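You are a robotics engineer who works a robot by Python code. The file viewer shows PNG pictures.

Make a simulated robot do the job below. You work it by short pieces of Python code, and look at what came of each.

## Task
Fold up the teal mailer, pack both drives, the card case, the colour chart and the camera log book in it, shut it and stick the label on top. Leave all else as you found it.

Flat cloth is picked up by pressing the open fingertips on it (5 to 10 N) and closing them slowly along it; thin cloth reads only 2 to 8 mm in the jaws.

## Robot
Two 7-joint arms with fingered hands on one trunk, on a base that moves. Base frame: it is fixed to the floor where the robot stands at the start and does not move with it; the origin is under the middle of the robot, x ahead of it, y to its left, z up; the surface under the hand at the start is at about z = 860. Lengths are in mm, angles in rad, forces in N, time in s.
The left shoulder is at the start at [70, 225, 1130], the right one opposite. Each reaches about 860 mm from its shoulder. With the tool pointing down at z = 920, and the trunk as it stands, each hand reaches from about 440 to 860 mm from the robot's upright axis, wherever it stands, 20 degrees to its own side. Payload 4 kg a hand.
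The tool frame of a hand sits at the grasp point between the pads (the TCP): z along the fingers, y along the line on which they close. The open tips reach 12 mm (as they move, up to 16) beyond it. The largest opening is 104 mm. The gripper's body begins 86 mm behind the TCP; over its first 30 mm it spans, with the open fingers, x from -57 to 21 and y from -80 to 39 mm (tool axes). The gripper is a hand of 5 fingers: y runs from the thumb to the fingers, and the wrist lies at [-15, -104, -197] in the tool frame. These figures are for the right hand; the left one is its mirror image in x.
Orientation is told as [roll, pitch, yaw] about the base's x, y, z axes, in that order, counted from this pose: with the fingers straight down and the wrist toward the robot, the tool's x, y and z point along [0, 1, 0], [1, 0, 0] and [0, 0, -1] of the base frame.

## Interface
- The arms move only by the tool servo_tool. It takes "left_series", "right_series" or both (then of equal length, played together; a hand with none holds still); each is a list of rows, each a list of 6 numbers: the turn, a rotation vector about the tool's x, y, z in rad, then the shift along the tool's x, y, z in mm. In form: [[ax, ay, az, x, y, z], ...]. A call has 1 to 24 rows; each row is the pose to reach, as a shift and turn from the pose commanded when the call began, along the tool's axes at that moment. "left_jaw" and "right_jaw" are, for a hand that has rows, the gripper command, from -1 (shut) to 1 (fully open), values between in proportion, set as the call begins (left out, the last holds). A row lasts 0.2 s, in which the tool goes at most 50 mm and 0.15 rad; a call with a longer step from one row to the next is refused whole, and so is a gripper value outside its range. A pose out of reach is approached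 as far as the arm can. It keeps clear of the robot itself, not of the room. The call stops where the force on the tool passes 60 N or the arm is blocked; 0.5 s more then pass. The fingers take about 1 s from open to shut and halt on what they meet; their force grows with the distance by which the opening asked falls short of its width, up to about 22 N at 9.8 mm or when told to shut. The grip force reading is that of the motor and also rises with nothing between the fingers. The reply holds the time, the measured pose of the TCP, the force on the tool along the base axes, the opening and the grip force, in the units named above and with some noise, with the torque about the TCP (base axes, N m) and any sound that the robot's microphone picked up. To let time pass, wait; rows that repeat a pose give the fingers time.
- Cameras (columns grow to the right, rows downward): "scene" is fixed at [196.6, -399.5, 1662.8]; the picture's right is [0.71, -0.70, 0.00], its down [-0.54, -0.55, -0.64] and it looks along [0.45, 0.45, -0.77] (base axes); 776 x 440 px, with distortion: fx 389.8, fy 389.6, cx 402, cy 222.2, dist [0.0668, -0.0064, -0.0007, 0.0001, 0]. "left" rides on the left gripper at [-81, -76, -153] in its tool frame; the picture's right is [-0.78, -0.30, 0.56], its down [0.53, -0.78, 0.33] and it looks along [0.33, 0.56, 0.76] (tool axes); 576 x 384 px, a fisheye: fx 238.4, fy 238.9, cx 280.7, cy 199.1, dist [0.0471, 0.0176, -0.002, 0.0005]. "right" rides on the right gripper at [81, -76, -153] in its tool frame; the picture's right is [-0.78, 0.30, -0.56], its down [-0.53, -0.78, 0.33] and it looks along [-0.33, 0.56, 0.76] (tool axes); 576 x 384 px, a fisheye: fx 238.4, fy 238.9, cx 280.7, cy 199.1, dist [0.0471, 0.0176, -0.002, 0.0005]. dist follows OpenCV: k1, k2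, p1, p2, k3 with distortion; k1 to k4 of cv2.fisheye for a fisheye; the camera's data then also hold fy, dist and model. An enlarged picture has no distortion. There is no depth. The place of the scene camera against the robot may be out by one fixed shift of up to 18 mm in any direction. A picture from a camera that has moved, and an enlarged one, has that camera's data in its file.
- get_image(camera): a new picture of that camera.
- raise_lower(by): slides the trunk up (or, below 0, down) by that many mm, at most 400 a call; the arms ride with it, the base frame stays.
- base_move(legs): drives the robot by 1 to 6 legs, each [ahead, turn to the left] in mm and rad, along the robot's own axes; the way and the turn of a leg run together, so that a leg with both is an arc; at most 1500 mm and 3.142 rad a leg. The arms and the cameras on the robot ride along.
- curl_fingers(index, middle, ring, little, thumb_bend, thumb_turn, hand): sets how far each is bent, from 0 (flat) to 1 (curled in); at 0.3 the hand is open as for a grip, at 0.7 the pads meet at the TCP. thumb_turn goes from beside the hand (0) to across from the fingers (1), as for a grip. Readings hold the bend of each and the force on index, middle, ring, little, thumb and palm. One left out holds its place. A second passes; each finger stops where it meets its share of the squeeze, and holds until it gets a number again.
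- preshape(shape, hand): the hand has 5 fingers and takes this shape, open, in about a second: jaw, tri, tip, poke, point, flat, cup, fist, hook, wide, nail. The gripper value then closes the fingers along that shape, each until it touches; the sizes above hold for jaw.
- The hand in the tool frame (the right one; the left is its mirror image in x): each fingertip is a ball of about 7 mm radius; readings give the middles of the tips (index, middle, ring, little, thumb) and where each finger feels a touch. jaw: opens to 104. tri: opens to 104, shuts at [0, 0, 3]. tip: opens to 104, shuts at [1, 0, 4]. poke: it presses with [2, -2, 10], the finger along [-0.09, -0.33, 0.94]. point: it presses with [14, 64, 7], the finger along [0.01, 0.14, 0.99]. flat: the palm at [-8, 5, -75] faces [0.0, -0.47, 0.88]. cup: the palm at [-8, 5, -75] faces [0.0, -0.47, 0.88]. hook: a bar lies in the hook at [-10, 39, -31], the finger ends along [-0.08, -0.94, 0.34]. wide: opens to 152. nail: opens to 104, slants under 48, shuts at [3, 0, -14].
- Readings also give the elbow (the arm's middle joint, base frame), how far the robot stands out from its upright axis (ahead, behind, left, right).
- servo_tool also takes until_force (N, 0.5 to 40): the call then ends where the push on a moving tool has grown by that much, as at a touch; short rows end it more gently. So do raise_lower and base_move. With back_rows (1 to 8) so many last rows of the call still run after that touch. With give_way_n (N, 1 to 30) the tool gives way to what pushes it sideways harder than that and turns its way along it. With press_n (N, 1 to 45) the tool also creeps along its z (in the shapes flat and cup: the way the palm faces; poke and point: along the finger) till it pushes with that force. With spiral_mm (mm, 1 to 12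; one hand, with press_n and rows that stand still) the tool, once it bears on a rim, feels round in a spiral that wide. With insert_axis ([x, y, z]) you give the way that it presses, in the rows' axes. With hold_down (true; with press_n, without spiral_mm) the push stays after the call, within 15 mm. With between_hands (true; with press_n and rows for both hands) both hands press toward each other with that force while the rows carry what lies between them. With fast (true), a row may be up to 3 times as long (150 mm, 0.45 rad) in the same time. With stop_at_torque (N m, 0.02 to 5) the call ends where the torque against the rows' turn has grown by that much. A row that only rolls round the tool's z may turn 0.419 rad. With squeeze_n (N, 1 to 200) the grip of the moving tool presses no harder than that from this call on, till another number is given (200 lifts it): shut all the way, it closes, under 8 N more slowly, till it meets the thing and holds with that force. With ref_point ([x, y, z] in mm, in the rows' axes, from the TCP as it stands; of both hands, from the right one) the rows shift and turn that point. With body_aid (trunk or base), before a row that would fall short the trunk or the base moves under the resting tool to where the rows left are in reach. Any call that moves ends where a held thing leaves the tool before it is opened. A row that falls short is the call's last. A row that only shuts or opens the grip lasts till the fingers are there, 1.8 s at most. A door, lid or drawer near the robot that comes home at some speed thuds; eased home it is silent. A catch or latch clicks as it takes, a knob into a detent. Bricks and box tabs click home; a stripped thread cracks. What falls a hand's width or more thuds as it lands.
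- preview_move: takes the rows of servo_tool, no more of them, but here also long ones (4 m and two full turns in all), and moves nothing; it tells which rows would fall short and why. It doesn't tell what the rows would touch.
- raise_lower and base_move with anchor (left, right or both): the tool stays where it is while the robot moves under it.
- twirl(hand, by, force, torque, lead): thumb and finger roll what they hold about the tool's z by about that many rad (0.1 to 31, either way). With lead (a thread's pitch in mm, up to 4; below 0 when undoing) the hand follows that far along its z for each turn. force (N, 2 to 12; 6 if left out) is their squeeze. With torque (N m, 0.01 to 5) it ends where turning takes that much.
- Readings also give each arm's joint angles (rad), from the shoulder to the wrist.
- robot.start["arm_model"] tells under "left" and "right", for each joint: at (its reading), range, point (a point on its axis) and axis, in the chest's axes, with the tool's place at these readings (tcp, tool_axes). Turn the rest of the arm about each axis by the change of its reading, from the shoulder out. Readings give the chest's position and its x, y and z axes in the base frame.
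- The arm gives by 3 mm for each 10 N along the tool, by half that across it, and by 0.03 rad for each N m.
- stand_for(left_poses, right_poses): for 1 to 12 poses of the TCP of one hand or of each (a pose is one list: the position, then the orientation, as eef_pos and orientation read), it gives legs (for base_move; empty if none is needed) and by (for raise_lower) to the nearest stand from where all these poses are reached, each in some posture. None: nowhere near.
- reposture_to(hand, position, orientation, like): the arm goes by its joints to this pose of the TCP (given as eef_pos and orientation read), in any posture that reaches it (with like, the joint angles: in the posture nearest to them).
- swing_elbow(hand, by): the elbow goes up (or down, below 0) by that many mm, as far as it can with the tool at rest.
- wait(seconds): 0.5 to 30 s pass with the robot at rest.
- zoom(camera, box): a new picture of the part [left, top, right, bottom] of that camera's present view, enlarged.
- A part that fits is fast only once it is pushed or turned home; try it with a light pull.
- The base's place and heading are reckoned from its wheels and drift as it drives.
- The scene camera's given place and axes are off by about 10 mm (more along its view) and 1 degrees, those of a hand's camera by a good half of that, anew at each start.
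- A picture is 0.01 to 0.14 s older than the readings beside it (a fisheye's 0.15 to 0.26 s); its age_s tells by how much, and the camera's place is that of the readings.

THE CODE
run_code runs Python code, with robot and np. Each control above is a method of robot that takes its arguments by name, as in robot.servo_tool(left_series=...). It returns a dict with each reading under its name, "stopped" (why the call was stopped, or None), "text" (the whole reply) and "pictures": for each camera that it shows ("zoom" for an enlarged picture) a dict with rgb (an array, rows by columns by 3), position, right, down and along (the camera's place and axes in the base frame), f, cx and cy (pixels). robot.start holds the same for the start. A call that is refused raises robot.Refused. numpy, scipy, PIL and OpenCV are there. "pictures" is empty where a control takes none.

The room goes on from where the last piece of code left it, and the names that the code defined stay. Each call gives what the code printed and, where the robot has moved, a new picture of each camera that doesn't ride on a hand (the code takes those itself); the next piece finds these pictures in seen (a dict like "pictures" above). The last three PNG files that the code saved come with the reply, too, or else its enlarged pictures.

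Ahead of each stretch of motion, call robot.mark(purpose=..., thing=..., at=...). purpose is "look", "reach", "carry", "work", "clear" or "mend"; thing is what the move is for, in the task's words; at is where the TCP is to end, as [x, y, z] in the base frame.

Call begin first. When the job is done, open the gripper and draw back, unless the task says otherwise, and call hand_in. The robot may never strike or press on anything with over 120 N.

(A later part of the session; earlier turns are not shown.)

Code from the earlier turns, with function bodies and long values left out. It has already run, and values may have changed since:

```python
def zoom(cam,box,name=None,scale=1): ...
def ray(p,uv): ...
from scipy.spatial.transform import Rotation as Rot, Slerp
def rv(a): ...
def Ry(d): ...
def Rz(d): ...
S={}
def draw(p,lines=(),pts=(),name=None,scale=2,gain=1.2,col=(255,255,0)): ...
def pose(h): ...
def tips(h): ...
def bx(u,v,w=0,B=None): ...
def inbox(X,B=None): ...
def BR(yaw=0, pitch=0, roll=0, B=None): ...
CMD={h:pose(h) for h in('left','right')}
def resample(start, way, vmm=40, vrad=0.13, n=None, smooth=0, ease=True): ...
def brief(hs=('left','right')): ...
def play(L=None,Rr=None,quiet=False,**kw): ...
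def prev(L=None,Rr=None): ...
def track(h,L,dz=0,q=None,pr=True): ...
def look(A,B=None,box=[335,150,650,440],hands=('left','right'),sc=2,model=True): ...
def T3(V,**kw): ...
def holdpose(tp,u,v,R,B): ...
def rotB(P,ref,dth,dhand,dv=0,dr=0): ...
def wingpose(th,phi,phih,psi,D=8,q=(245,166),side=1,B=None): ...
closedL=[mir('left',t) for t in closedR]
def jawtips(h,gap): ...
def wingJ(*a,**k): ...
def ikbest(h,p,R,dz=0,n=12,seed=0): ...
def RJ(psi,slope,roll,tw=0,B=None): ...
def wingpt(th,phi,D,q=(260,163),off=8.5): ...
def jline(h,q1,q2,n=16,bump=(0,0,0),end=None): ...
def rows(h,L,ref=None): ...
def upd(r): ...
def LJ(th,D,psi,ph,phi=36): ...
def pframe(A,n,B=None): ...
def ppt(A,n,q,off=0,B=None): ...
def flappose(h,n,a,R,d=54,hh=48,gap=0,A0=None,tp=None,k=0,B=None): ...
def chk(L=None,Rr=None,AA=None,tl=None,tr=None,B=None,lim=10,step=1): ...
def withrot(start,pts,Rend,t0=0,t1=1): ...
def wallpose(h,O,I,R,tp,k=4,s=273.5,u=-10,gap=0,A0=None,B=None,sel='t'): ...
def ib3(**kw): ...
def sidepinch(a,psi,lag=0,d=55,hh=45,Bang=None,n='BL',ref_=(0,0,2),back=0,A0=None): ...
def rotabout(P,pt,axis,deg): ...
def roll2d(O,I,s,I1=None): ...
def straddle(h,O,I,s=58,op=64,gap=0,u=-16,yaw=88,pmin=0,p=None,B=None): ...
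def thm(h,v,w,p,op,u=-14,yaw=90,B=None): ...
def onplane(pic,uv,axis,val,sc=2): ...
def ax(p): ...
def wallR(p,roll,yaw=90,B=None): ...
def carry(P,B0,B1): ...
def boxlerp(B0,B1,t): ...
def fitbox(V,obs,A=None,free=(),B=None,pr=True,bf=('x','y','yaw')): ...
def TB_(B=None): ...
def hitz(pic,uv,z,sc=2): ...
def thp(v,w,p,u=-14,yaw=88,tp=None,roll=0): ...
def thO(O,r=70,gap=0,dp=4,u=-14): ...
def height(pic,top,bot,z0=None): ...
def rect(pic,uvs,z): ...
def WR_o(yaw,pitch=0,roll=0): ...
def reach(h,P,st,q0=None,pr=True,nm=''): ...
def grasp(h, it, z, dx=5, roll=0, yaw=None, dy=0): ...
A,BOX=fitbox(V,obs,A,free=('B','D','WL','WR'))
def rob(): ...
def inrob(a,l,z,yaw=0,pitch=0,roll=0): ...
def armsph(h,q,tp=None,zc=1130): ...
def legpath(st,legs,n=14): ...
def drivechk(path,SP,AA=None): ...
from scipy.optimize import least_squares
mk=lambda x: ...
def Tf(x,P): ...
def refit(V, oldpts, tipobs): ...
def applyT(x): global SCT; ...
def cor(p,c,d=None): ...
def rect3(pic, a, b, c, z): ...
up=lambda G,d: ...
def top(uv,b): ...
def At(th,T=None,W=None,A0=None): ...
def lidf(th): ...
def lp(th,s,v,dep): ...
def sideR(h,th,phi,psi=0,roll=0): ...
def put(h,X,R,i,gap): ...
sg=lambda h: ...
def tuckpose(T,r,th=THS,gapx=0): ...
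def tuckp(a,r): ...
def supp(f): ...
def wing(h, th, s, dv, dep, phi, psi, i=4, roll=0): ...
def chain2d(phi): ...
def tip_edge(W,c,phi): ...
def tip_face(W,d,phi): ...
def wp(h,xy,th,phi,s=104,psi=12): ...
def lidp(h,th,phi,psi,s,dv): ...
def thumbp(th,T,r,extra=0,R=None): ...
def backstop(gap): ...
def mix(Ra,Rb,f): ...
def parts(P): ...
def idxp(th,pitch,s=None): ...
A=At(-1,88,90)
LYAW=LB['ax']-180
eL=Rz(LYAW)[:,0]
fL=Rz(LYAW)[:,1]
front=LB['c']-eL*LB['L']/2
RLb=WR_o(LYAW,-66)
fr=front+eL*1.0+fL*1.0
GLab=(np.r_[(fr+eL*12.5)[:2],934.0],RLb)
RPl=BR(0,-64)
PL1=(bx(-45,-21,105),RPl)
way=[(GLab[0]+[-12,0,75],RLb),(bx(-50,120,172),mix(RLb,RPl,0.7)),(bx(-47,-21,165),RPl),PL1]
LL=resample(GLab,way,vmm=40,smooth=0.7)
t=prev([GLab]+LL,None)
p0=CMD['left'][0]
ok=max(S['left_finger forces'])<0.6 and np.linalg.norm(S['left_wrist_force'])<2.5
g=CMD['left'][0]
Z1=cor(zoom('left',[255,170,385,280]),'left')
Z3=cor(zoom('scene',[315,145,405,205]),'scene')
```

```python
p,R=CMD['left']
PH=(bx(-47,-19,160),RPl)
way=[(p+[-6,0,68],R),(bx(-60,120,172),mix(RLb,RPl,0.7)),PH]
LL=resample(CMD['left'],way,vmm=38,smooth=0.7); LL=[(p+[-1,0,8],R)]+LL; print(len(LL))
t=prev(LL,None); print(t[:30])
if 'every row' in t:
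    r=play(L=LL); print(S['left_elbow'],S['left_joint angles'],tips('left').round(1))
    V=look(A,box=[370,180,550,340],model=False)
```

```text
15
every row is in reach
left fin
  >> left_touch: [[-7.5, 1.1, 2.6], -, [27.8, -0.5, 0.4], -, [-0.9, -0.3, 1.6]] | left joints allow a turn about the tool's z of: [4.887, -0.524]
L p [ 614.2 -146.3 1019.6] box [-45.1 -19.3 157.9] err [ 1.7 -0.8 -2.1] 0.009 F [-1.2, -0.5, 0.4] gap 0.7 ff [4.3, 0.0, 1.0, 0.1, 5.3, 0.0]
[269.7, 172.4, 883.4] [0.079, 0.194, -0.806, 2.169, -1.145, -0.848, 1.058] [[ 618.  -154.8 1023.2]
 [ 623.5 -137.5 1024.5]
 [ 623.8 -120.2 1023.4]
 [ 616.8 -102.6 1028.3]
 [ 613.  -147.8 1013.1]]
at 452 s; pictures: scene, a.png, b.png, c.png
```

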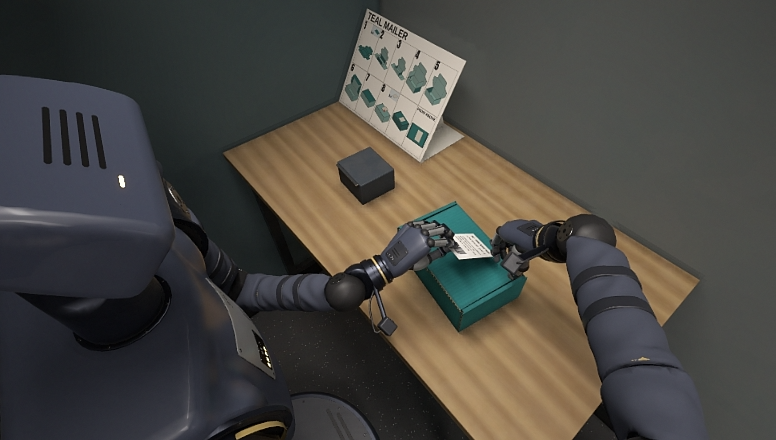

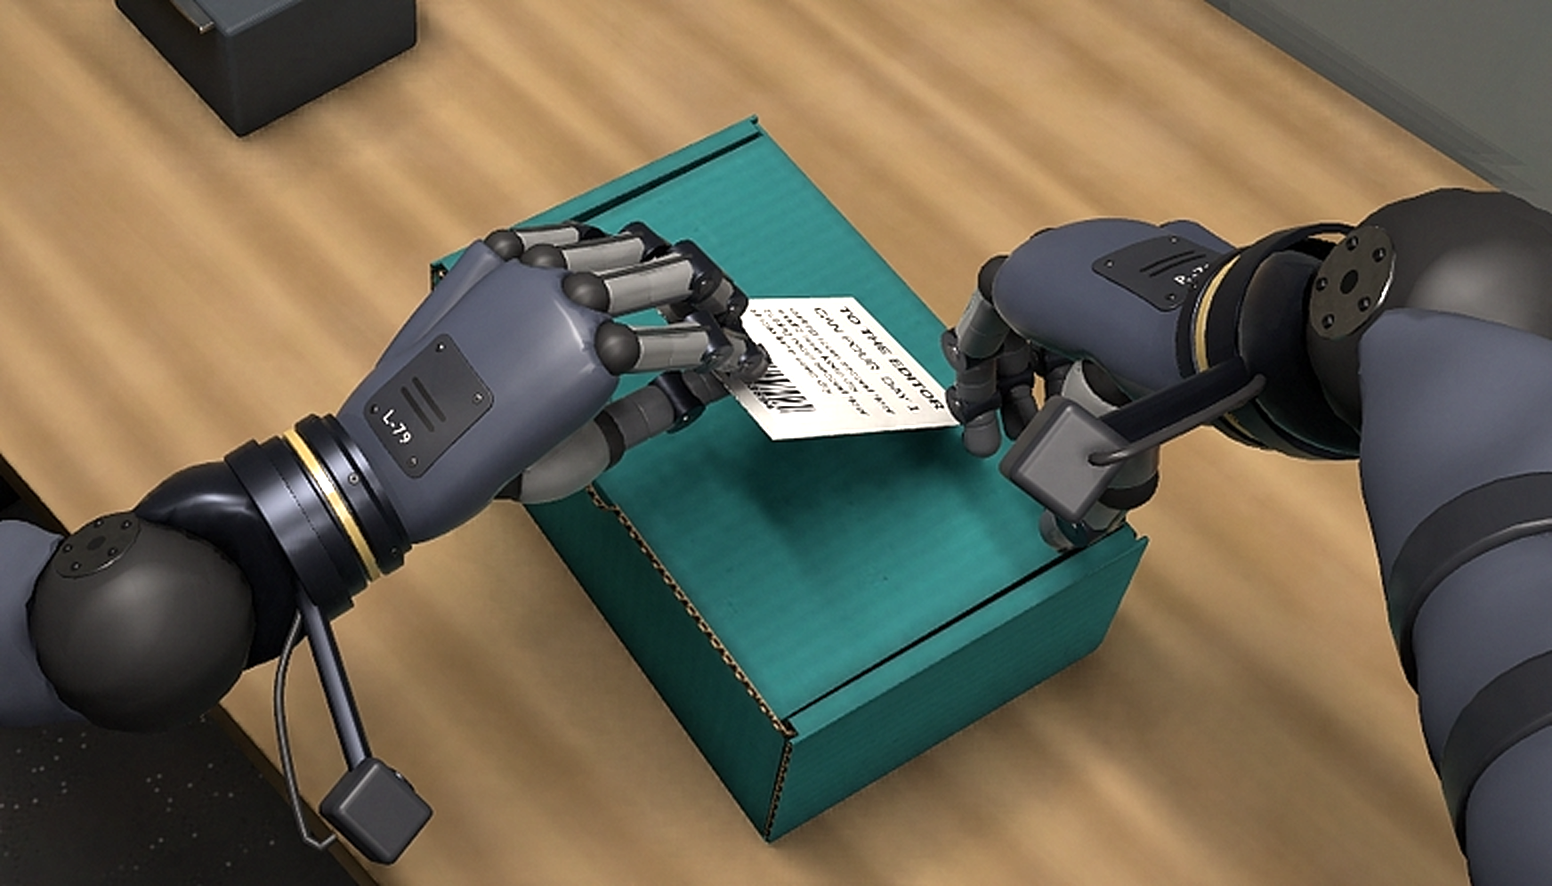

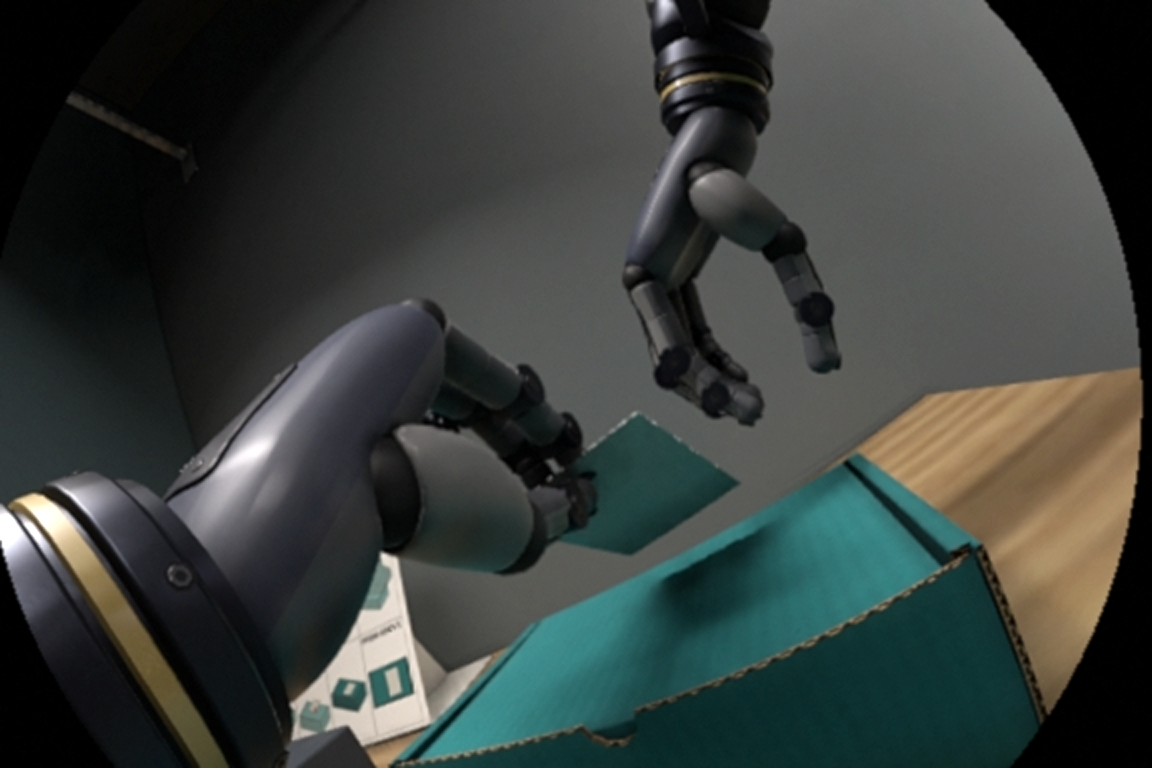

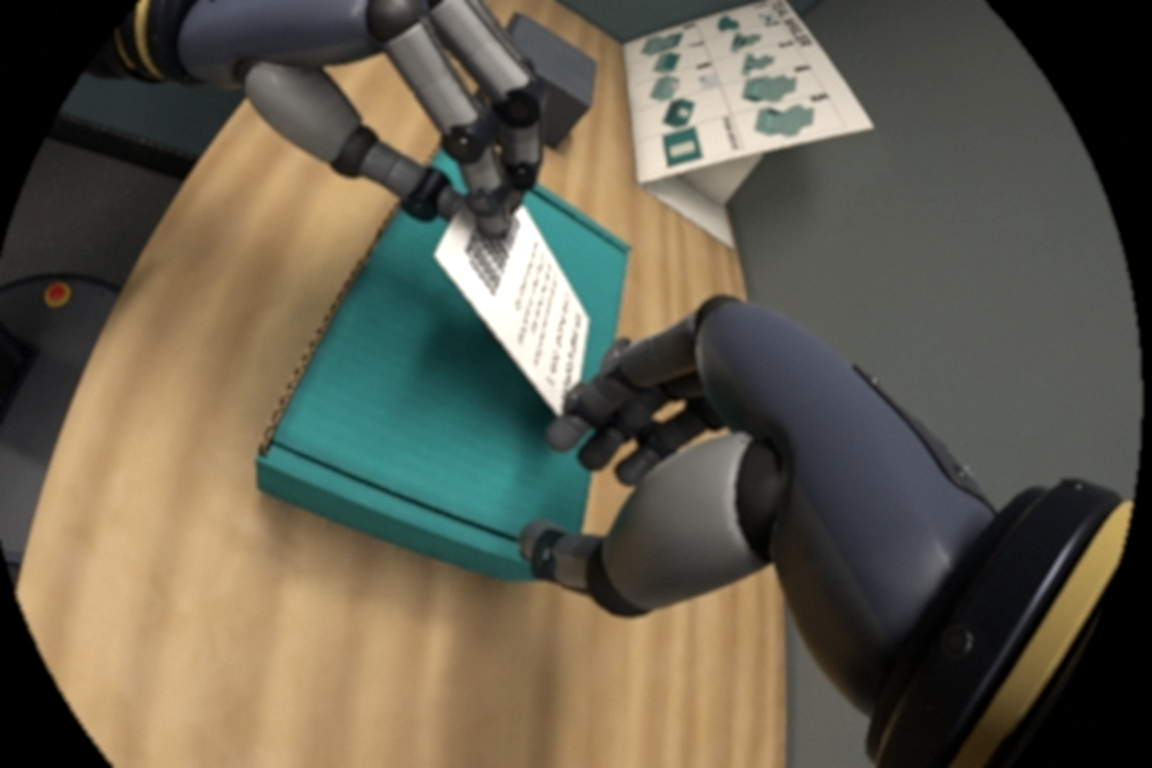

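```python
obs=[('scene',(755,117),'OL',(84.7,211)),('scene',(1147,539),'OR',(84.7,-211)),('scene',(793,737),'OR',(-84.7,-211)),('scene',(431,265),'OL',(-84.7,211)),('scene',(770,841),'base',(-84.7,-127)),
('left',(856,454),'OR',(84.7,-211)),('left',(980,544),'OR',(-84.7,-211)),('left',(585,727),'F',(-168,11)),('left',(636,709),'F',(-168,-11)),('right',(257,460),'OR',(-84.7,-211)),('right',(630,247),'OL',(84.7,211))]
A1,B1=fitbox(V,obs,A,free=(),bf=('x','y','yaw','z'))
LC={'FL':(57.2,38.4),'FR':(57.2,-38.4),'NR':(-57.2,-38.4),'NL':(-57.2,38.4)}
def fitlabel(V,ob,c0,R0):
    def res(x):
        R=rv(x[3:])@R0; return np.concatenate([np.cross(c0+x[:3]+R@np.r_[LC[k],0]-V[c]['position'],ray(V[c],np.array(uv)/2-.25)) for c,k,uv in ob])
    s=least_squares(res,np.zeros(6),loss='soft_l1',f_scale=2); c=c0+s.x[:3]; R=rv(s.x[3:])@R0
    print(np.linalg.norm(s.fun.reshape(-1,3),axis=1).round(1)); return c,R
lc,lR=fitlabel(V,[('scene','FL',(853,297)),('scene','FR',(958,426)),('scene','NR',(772,440)),('left','NR',(635,412)),('left','FR',(738,483)),('left','FL',(629,554)),('right','NR',(435,256)),('right','FL',(589,321)),('right','FR',(563,421))],bx(0,-20,140),Rz(BOX['yaw']))
for k in LC: print(k,inbox(lc+lR@np.r_[LC[k],0],B1).round(1))
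print('yaw,pitch,roll in box',Rot.from_matrix(Rz(-B1['yaw'])@lR).as_euler('ZYX',degrees=True).round(1))
print('thumb in label',(lR.T@(tips('left')[4]-lc)).round(1),'index',(lR.T@(tips('left')[0]-lc)).round(1))
```

```text
{'x': 659.8, 'y': -139.7, 'yaw': -13.6, 'z': 862.3, 'roll': 0.0} {'F': 91.5, 'B': 87.5, 'D': 93.5, 'WL': 90.0, 'BL': 90.0, 'BR': 90.0, 'FR': 90.0, 'OR': 90.0, 'IR': 180.0, 'WR': 90.0, 'FL': 90.0, 'OL': 90.0, 'IL': 180.0, 'T': 88.0} [2.4 3.  1.2 2.7 1.8 6.  4.  2.6 1.9 2.7 3.8]
[2.7 6.9 2.8 0.4 1.7 1.5 4.1 2.7 5.5]
FL [ 45.6  13.4 106.2]
FR [ 43.1 -63.3 110.3]
NR [-55.2 -57.  168.4]
NL [-52.8  19.6 164.3]
yaw,pitch,roll in box [-3.6 30.5 -3.6]
thumb in label [-40.4   0.9  -8.1] index [-39.6  -5.    3.8]
at 452 s; pictures: none, as the robot has not moved
```

```python
BOX.update(x=B1['x']+1,y=B1['y'],yaw=-13.9,z=861.7); eu=Rz(BOX['yaw'])[:,0]; ev=Rz(BOX['yaw'])[:,1]
pc,Rc_=CMD['left']; pm,_=pose('left')
piv=lc+lR@np.array([-40,0,0.]); offs=pc-piv; print(inbox(piv).round(1),offs.round(1))
Rn=Rz(2.6)@Rc_; offs=Rz(2.6)@offs
ZL=85.0
def lay(a,up_=0): return (bx(57.5-97.2*np.cos(np.radians(a)),-21,ZL+97.2*np.sin(np.radians(a))+up_)+offs,Rn)
LL=[lay(30.5,12),lay(30.5,1),lay(25),lay(19.5),lay(15),lay(12.5)]
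tR=[np.array(t) for t in S['right_fingertips']]; RP=BR(88)
RH=(bx(43,0,112)-RP@tR[0],RP)
Rp=[CMD['right']]*2+resample(CMD['right'],[(RH[0]+[0,0,16]-ev*25,RP),RH],vmm=40,n=4,smooth=0.5)
print([inbox(x[0]).round().tolist() for x in LL],[inbox(x[0]).round().tolist() for x in Rp],[inbox(RH[0]+RP@t).round().tolist() for t in tR])
chk(L=LL,Rr=Rp,lim=9); t=prev(LL,Rp); print(t[:30])
if 'every row' in t:
    robot.mark(purpose='carry',thing='label',at=LL[-1][0].round().tolist())
    r=play(L=LL,Rr=Rp); print(S['left_elbow'])
    V=look(A,box=[370,180,550,340],model=False)
```

```text
[-40.1 -20.1 158.2] [-4.6  4.   1.8]
[[-32.0, -18.0, 148.0], [-32.0, -18.0, 137.0], [-36.0, -18.0, 128.0], [-40.0, -18.0, 119.0], [-42.0, -18.0, 112.0], [-43.0, -18.0, 108.0]] [[25.0, -104.0, 150.0], [25.0, -104.0, 150.0], [31.0, -90.0, 146.0], [41.0, -62.0, 136.0], [47.0, -35.0, 124.0], [48.0, -22.0, 116.0]] [[43.0, 0.0, 112.0], [61.0, -1.0, 112.0], [77.0, -1.0, 116.0], [92.0, 1.0, 128.0], [47.0, -44.0, 113.0]]
5 [('L', [-43.0, -18.0, 108.0], {'F': ('t5', 7), 'D': ('t6', 8), 'T': ('t6', 8)})]
every row is in reach
left fin
  >> left_touch: [[-7.0, 0.8, 5.0], [11.3, 1.2, 5.2], [26.3, -0.7, 2.4], -, [-1.2, 0.3, 1.1]] | left joints allow a turn about the tool's z of: [4.712, -0.698] | right joints allow a turn about the tool's z of: [0.698, -0.873]
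L p [ 615.7 -147.7  966.7] box [-41.9 -18.6 105. ] err [ 1.  -0.4 -2.9] 0.009 F [-0.8, -0.6, -0.3] gap 0.7 ff [4.1, 0.3, 1.0, 0.1, 5.2, 0.1]
R p [ 702.  -172.8  974.5] box [ 47.9 -22.3 112.8] err [-0.7 -0.6 -3.2] 0.013 F [0.4, 0.5, -0.3] gap 27.9 ff [0.0, 0.0, 0.0, 0.1, 0.0, 0.1]
[267.7, 183.7, 887.0]
at 453 s; pictures: scene, a.png, b.png, c.png
```

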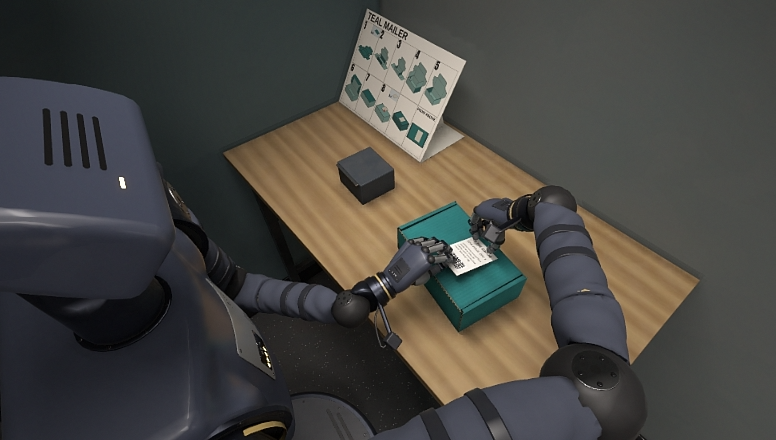

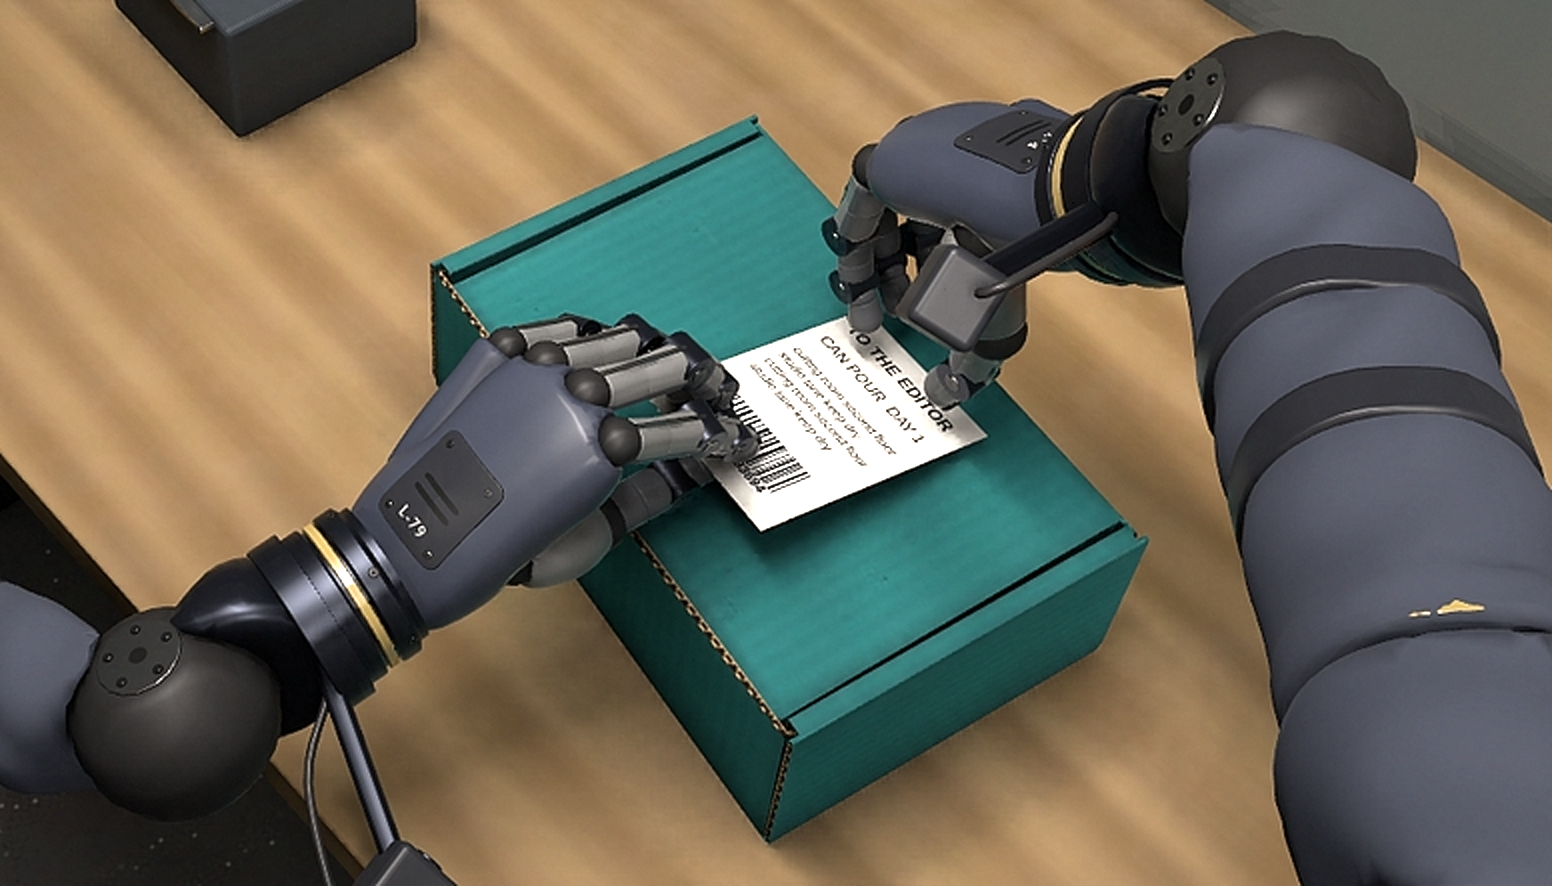

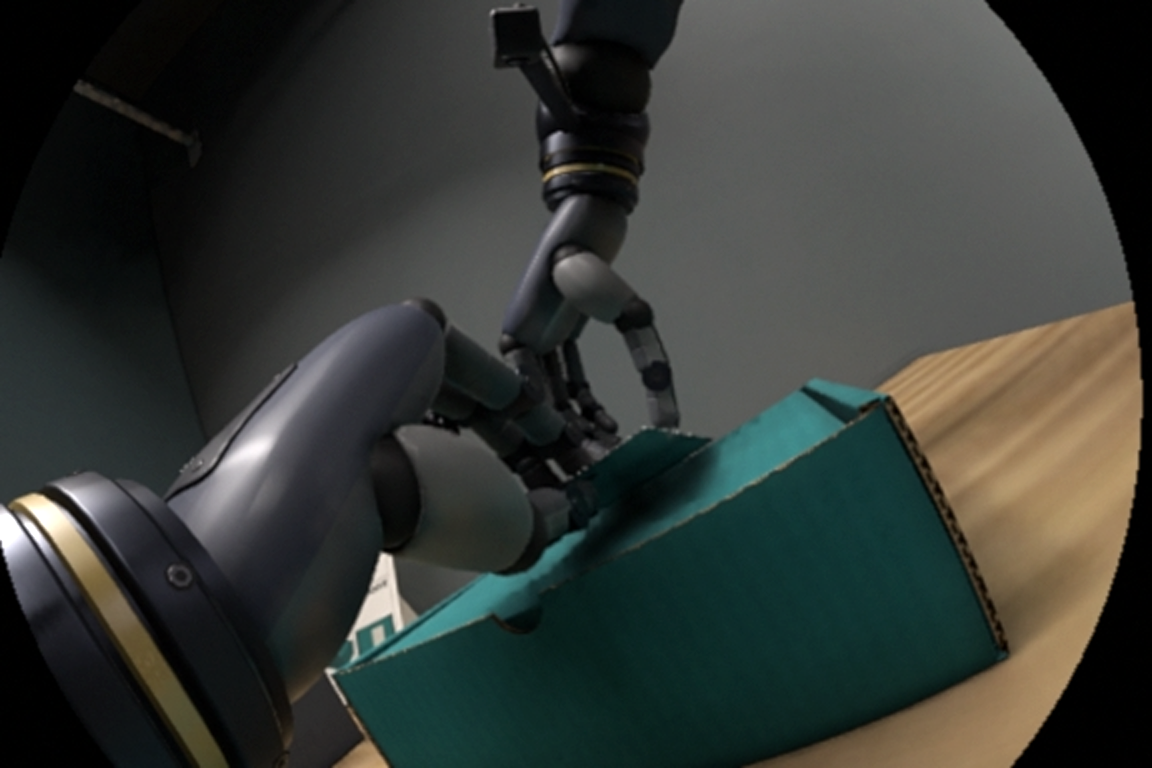

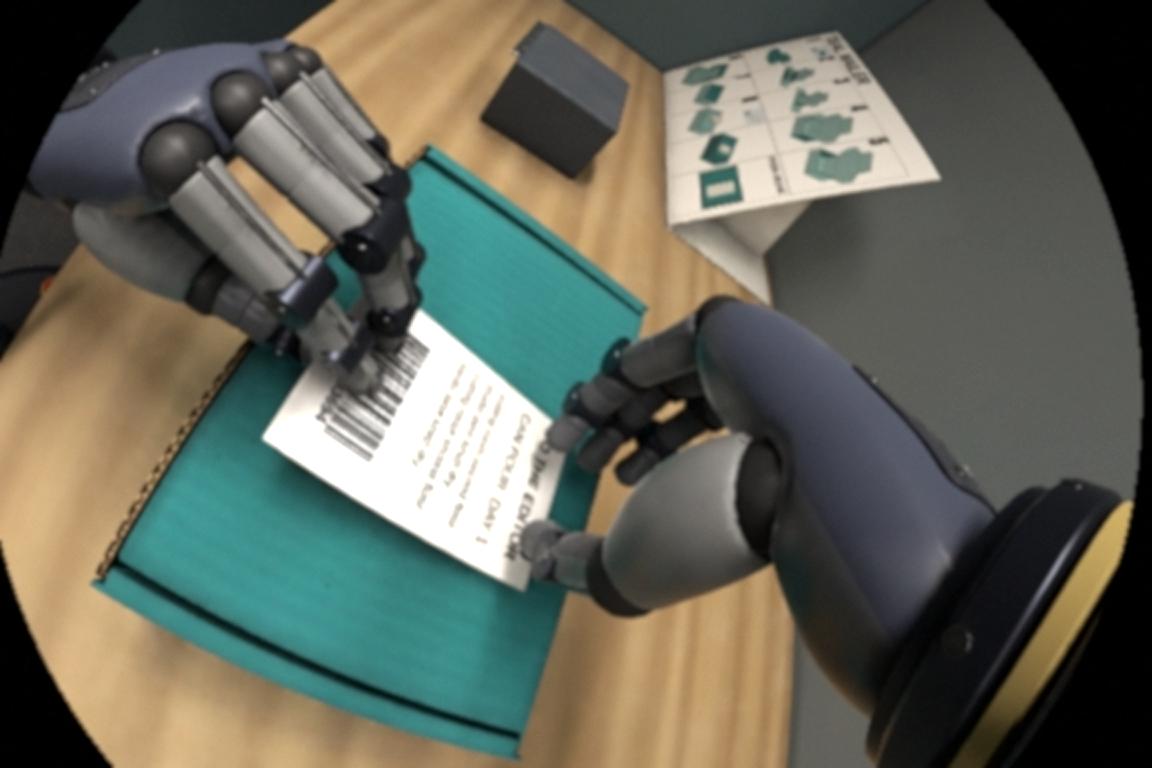

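```python
obs=[('scene',(755,117),'OL',(84.7,211)),('scene',(1147,539),'OR',(84.7,-211)),('scene',(793,737),'OR',(-84.7,-211)),('scene',(431,265),'OL',(-84.7,211)),('scene',(770,841),'base',(-84.7,-127)),
('left',(814,380),'OR',(84.7,-211)),('left',(889,397),'OR',(-84.7,-211)),('left',(332,669),'OL',(-84.7,211)),('left',(1007,657),'base',(-84.7,-127)),('right',(93,583),'OR',(-84.7,-211)),('right',(647,308),'OL',(84.7,211)),('right',(429,146),'OL',(-84.7,211)),('right',(520,758),'OR',(84.7,-211))]
A1,B1=fitbox(V,obs,A,free=(),bf=('x','y','yaw','z'))
lc,lR=fitlabel(V,[('scene','FR',(987,436)),('scene','NR',(761,531)),('left','NR',(645,427)),('left','FR',(711,438)),('right','NR',(262,437)),('right','FR',(523,590)),('right','NL',(420,309))],bx(0,-20,95),Rz(BOX['yaw'])@Ry(12))
for k in LC: print(k,inbox(lc+lR@np.r_[LC[k],0],B1).round(1))
print('centre',inbox(lc,B1).round(1),'yaw,pitch,roll in box',Rot.from_matrix(Rz(-B1['yaw'])@lR).as_euler('ZYX',degrees=True).round(1))
print([(lR.T@(t-lc)).round(1).tolist() for t in tips('right')],(lR.T@(tips('left')[4]-lc)).round(1))
```

```text
{'x': 661.3, 'y': -139.0, 'yaw': -14.1, 'z': 861.5, 'roll': 0.0} {'F': 91.5, 'B': 87.5, 'D': 93.5, 'WL': 90.0, 'BL': 90.0, 'BR': 90.0, 'FR': 90.0, 'OR': 90.0, 'IR': 180.0, 'WR': 90.0, 'FL': 90.0, 'OL': 90.0, 'IL': 180.0, 'T': 88.0} [3.6 2.9 0.5 2.3 1.4 2.7 2.7 2.6 0.9 3.2 0.9 6.  1.4]
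[ 2.6  2.8  1.9  1.9  1.2  1.9 24.1]
FL [58.1 16.  74.6]
FR [ 59.9 -59.9  86.3]
NR [-52.1 -58.9 109.4]
NL [-53.9  16.9  97.6]
centre [  3.  -21.5  92. ] yaw,pitch,roll in box [-0.5 11.6 -9. ]
[[34.7, 16.4, 27.4], [52.1, 15.2, 30.6], [67.7, 14.4, 37.8], [79.7, 13.9, 52.5], [39.3, -27.4, 23.0]] [-46.6   0.7  -2.4]
at 453 s; pictures: none, as the robot has not moved
```

```python
pR,RR=CMD['right']
robot.mark(purpose='work',thing='label',at=(pR-[0,0,17]).round().tolist())
r=play(Rr=[(pR-[0,0,6],RR),(pR-[0,0,11],RR)],press_n=2.5,hold_down=True); brief(['left'])
print([inbox(t).round(1).tolist() for t in tips('right')])
V=look(A,box=[370,180,550,340],hands=('left',),model=False)
```

```text
>> left_touch: [[-7.2, 1.2, 5.5], [11.2, 1.6, 4.8], [26.4, 0.2, 2.6], -, [-1.4, -0.6, 0.9]] | right_still pressing with: 2.5 | right joints allow a turn about the tool's z of: [0.698, -0.873]
R p [ 702.5 -172.6  961.8] box [ 48.3 -21.9 100.1] err [0. 0. 0.] 0.0 F [-0.1, 0.1, 0.5] gap 27.9 ff [0.1, 0.1, 0.1, 0.1, 0.3, 0.0]
L p [ 615.6 -147.7  966.9] box [-42.  -18.6 105.2] err [ 0.9 -0.4 -2.7] 0.009 F [0.6, 0.5, -0.7] gap 0.7 ff [3.7, 0.5, 1.3, 0.0, 5.2, 0.0]
[[42.9, -0.5, 96.1], [60.5, -1.3, 95.9], [77.3, -1.1, 99.8], [92.0, 0.5, 111.8], [47.3, -44.4, 97.6]]
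at 454 s; pictures: scene, a.png, b.png
```

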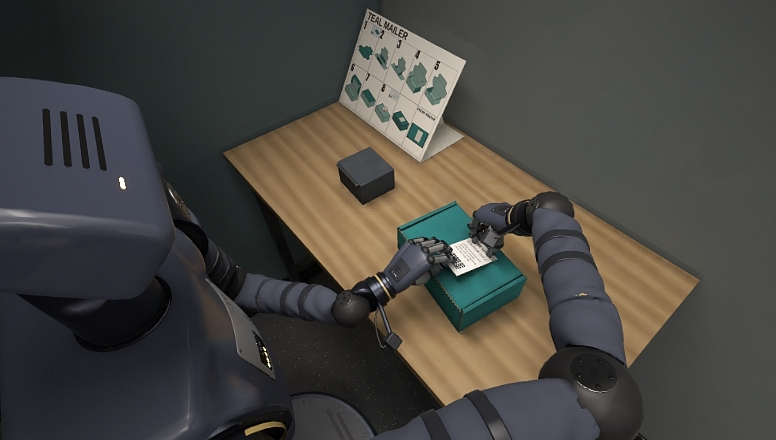

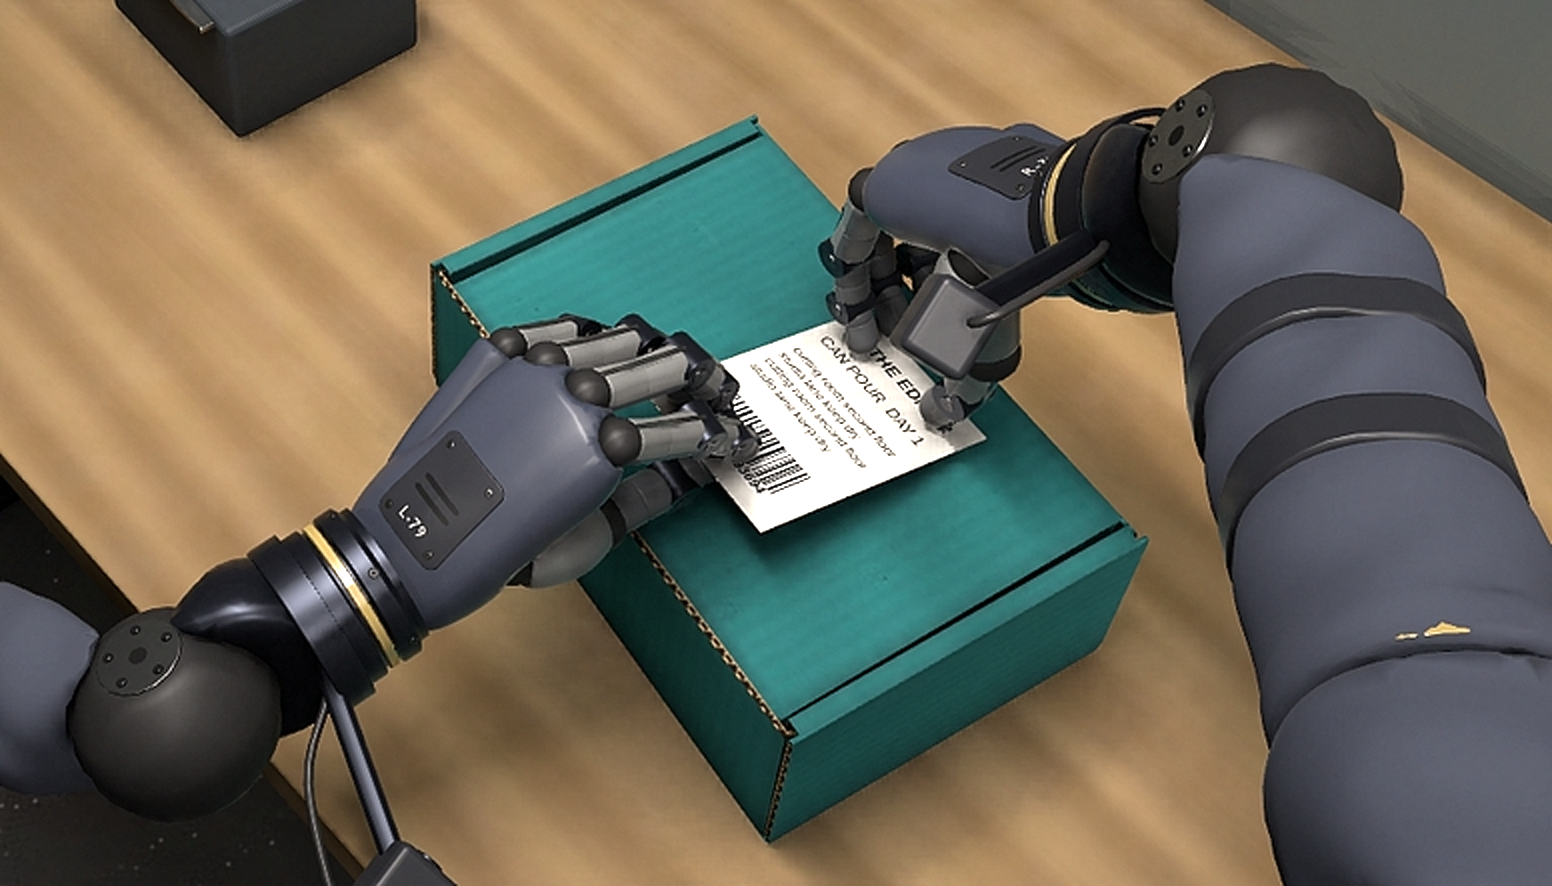

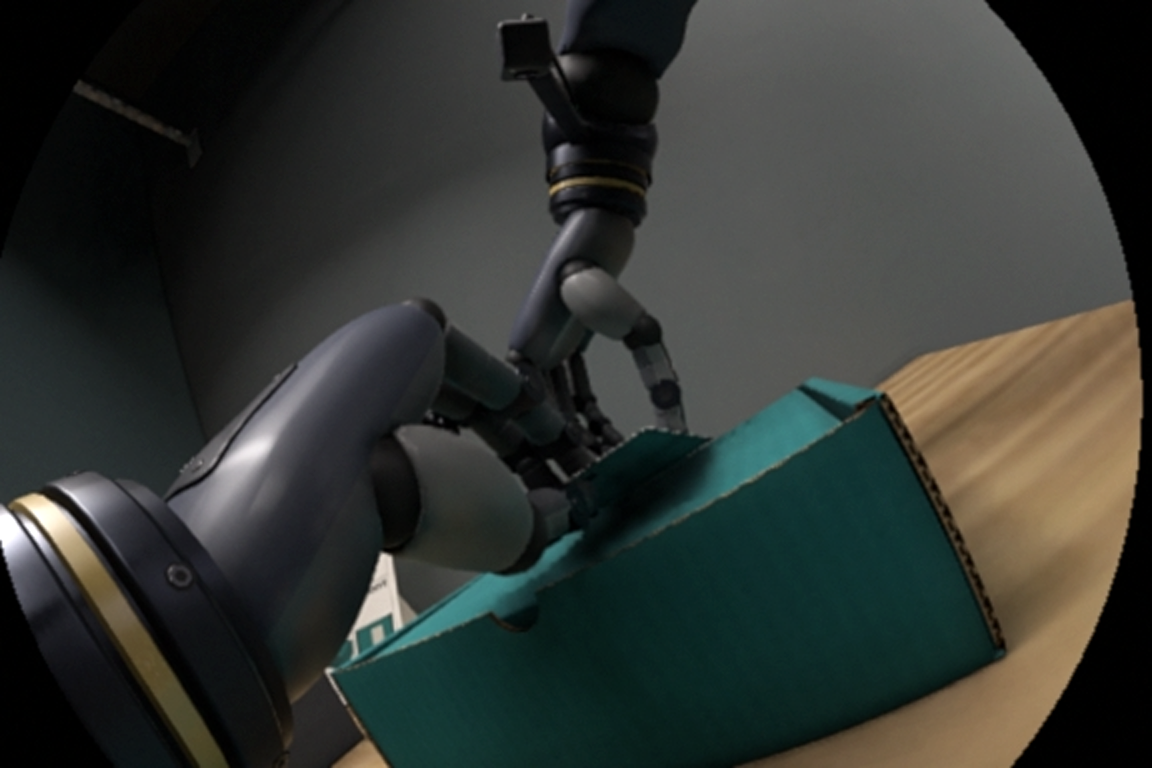

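```python
pL,RL=CMD['left']
LEND=(bx(-150,110,185),BR(-5,-55))
robot.mark(purpose='clear',thing='label',at=LEND[0].round().tolist())
r=play(L=[(pL+[0,0,2],RL)],left_jaw=11/52-1); brief(['right'])
ok=S['right_wrist_force'][2]>0.8 or max(S['right_finger forces'])>0.8
print(ok,inbox(tips('left')[4]).round(1))
if ok:
    LL=[(pL-eu*a+[0,0,b],RL) for a,b in((7,2.5),(17,3),(28,4),(42,9))]
    LL+=resample(LL[-1],[(bx(-125,10,150),mix(RL,LEND[1],0.3)),LEND],vmm=40,smooth=0.7)
    r=play(L=LL); brief(['right']); print(S['left_elbow'])
V=look(A,box=[370,180,550,340],model=False)
```

```text
>> right_still pressing with: 2.5 | right_touch: [[9.4, 21.3, 12.4], -, -, -, -] | left joints allow a turn about the tool's z of: [4.712, -0.698]
L p [ 614.9 -147.3  970.6] box [-42.8 -18.4 108.9] err [ 0.2 -0.  -1. ] 0.009 F [-0.2, -0.4, -0.8] gap 3.3 ff [0.1, 0.0, 0.0, 0.0, 0.3, 0.0]
R p [ 702.5 -172.5  961.5] box [ 48.3 -21.8  99.8] err [ 0.   0.1 -0.3] 0.002 F [0.3, 0.4, 1.3] gap 28.0 ff [1.1, 0.1, 0.0, 0.1, 0.0, 0.1]
True [-44.2 -19.4  98.8]
  >> left hand out of reach, approached as far as the arm can: row 8 (row 8: joint 4 at its end (1 is at the shoulder); short by 20.0 mm and 0.017 rad) | right_still pressing with: 2.5 | right_touch: [-, [-11.3, 20.0, 12.4], -, -, -] | left joints allow a turn about the tool's z of: [0.0, 0.0]
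L p [ 544.2  -63.4 1022.2] box [-131.6   46.   160.5] err [  2.5 -66.5 -24.5] 0.085 F [0.0, -0.1, -0.9] gap 11.1 ff [0.0, 0.1, 0.1, 0.0, 0.0, 0.1]
R p [ 702.  -174.   957.1] box [ 48.2 -23.4  95.4] err [-0.5 -1.4 -4.7] 0.0 F [1.0, 0.3, 0.7] gap 28.7 ff [0.0, 0.9, 0.1, 0.1, 0.0, 0.0]
[230.2, 276.7, 908.3]
at 457 s; pictures: scene, a.png, b.png, c.png
```

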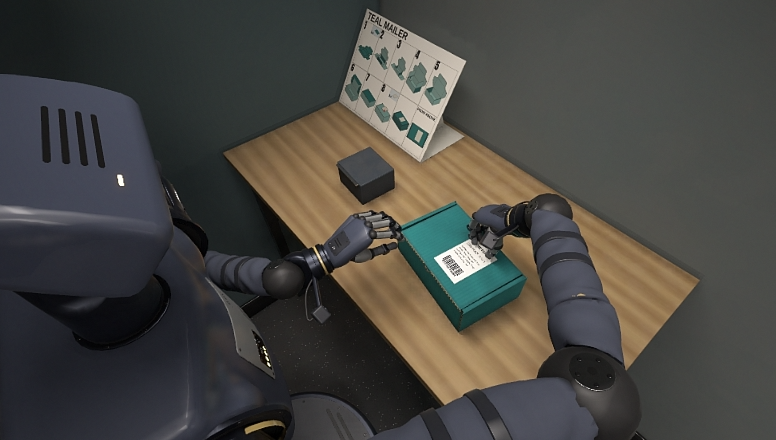

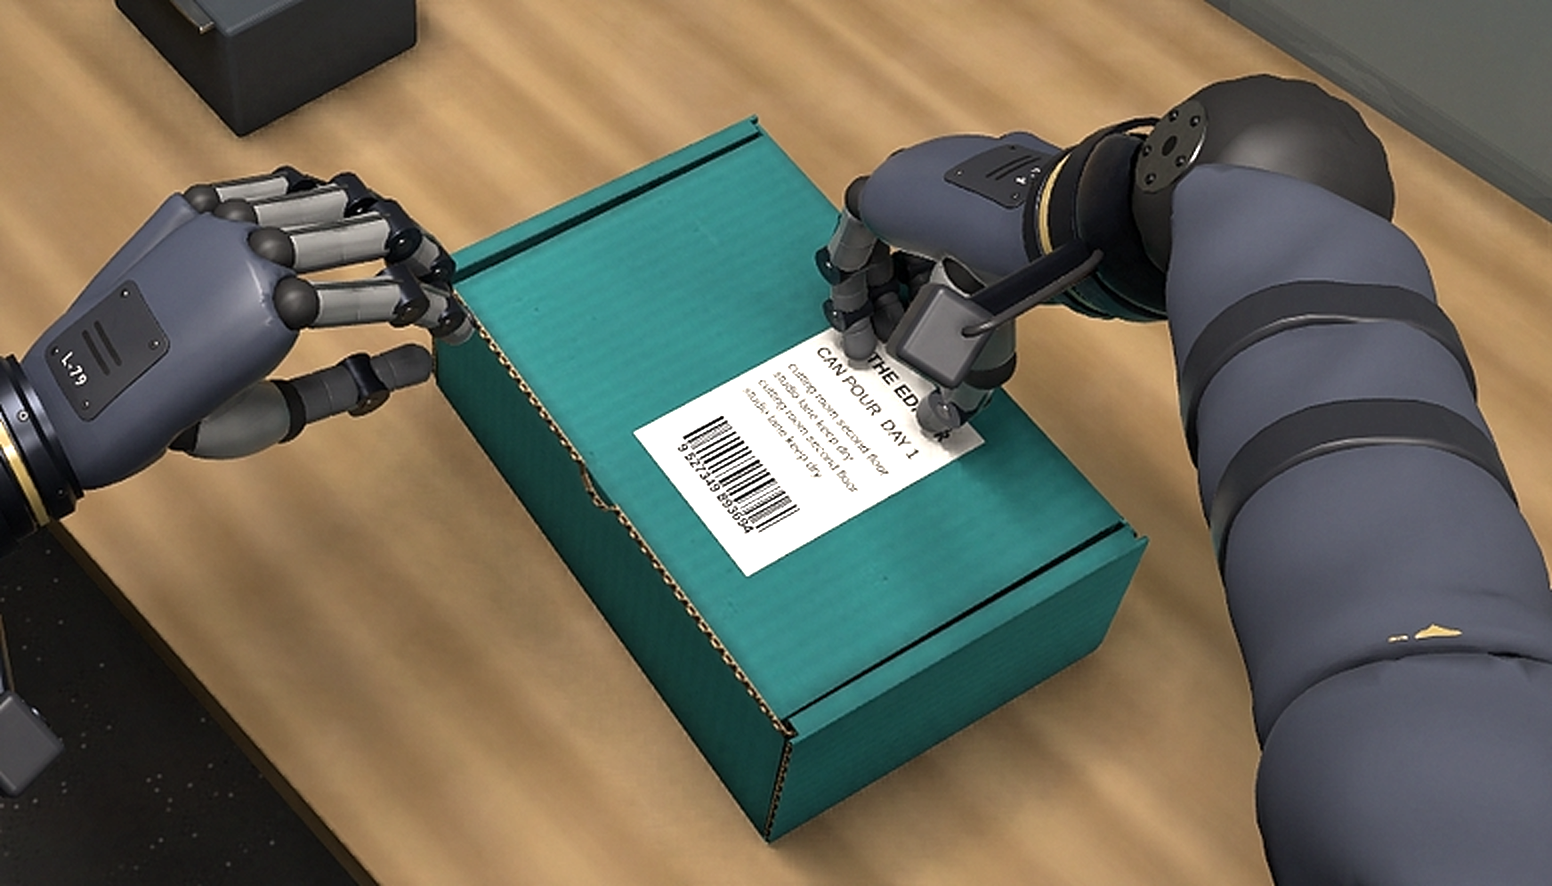

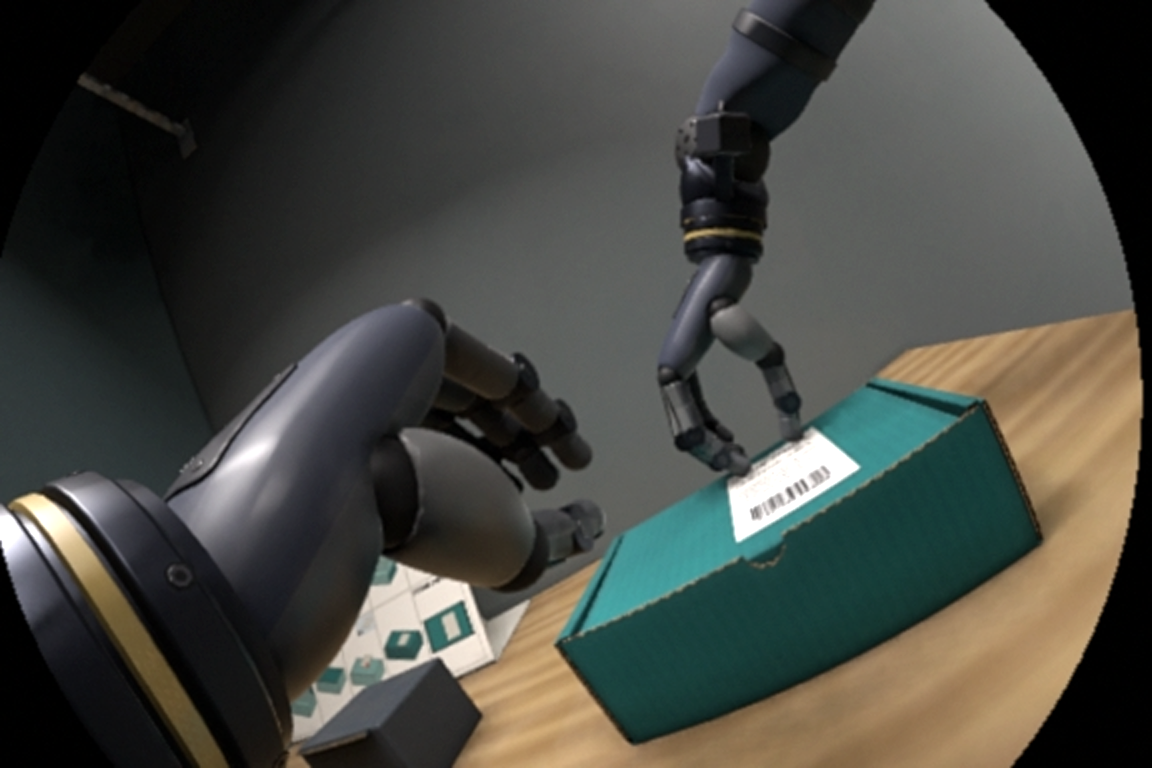

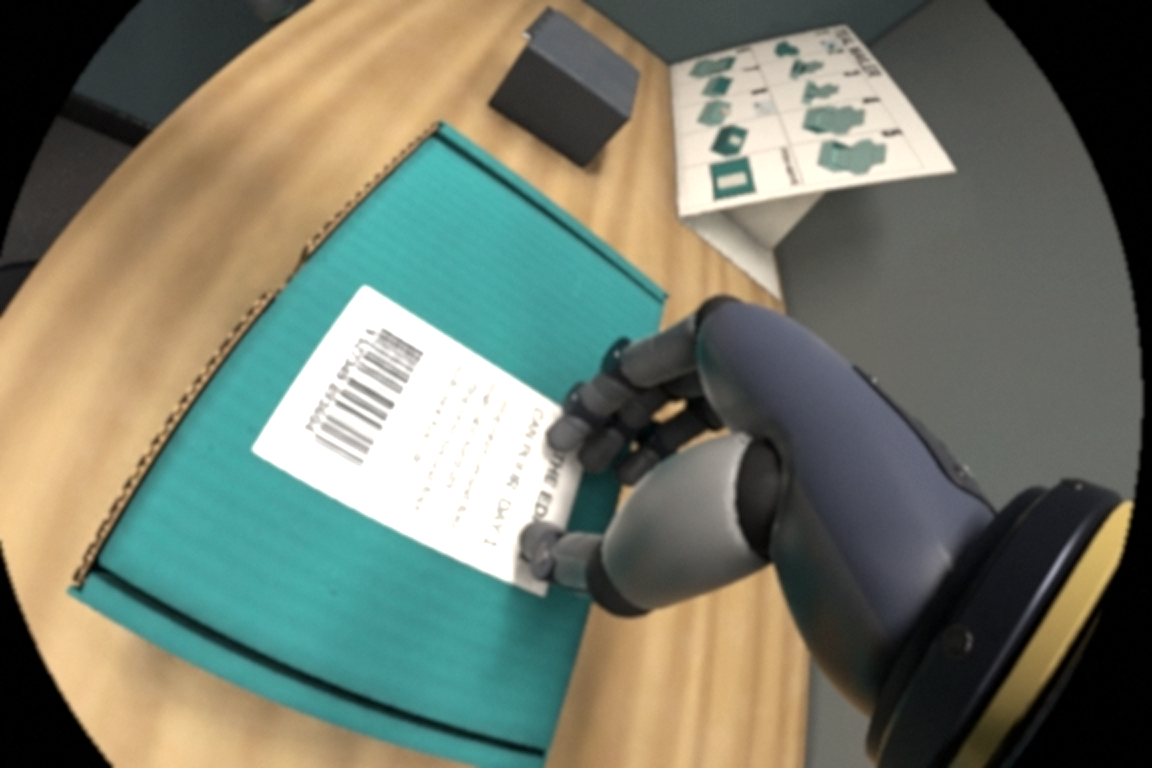

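```python
print(brief())
V = look(A, box=[370,180,550,340], hands=('right',), model=False)
```

```text
L p [ 544.2  -63.4 1022.2] box [-131.6   46.   160.5] err [  2.5 -66.5 -24.5] 0.085 F [0.0, -0.1, -0.9] gap 11.1 ff [0.0, 0.1, 0.1, 0.0, 0.0, 0.1]
R p [ 702.  -174.   957.1] box [ 48.2 -23.4  95.4] err [-0.5 -1.4 -4.7] 0.0 F [1.0, 0.3, 0.7] gap 28.7 ff [0.0, 0.9, 0.1, 0.1, 0.0, 0.0]
None
at 457 s; pictures: a.png, b.png
```

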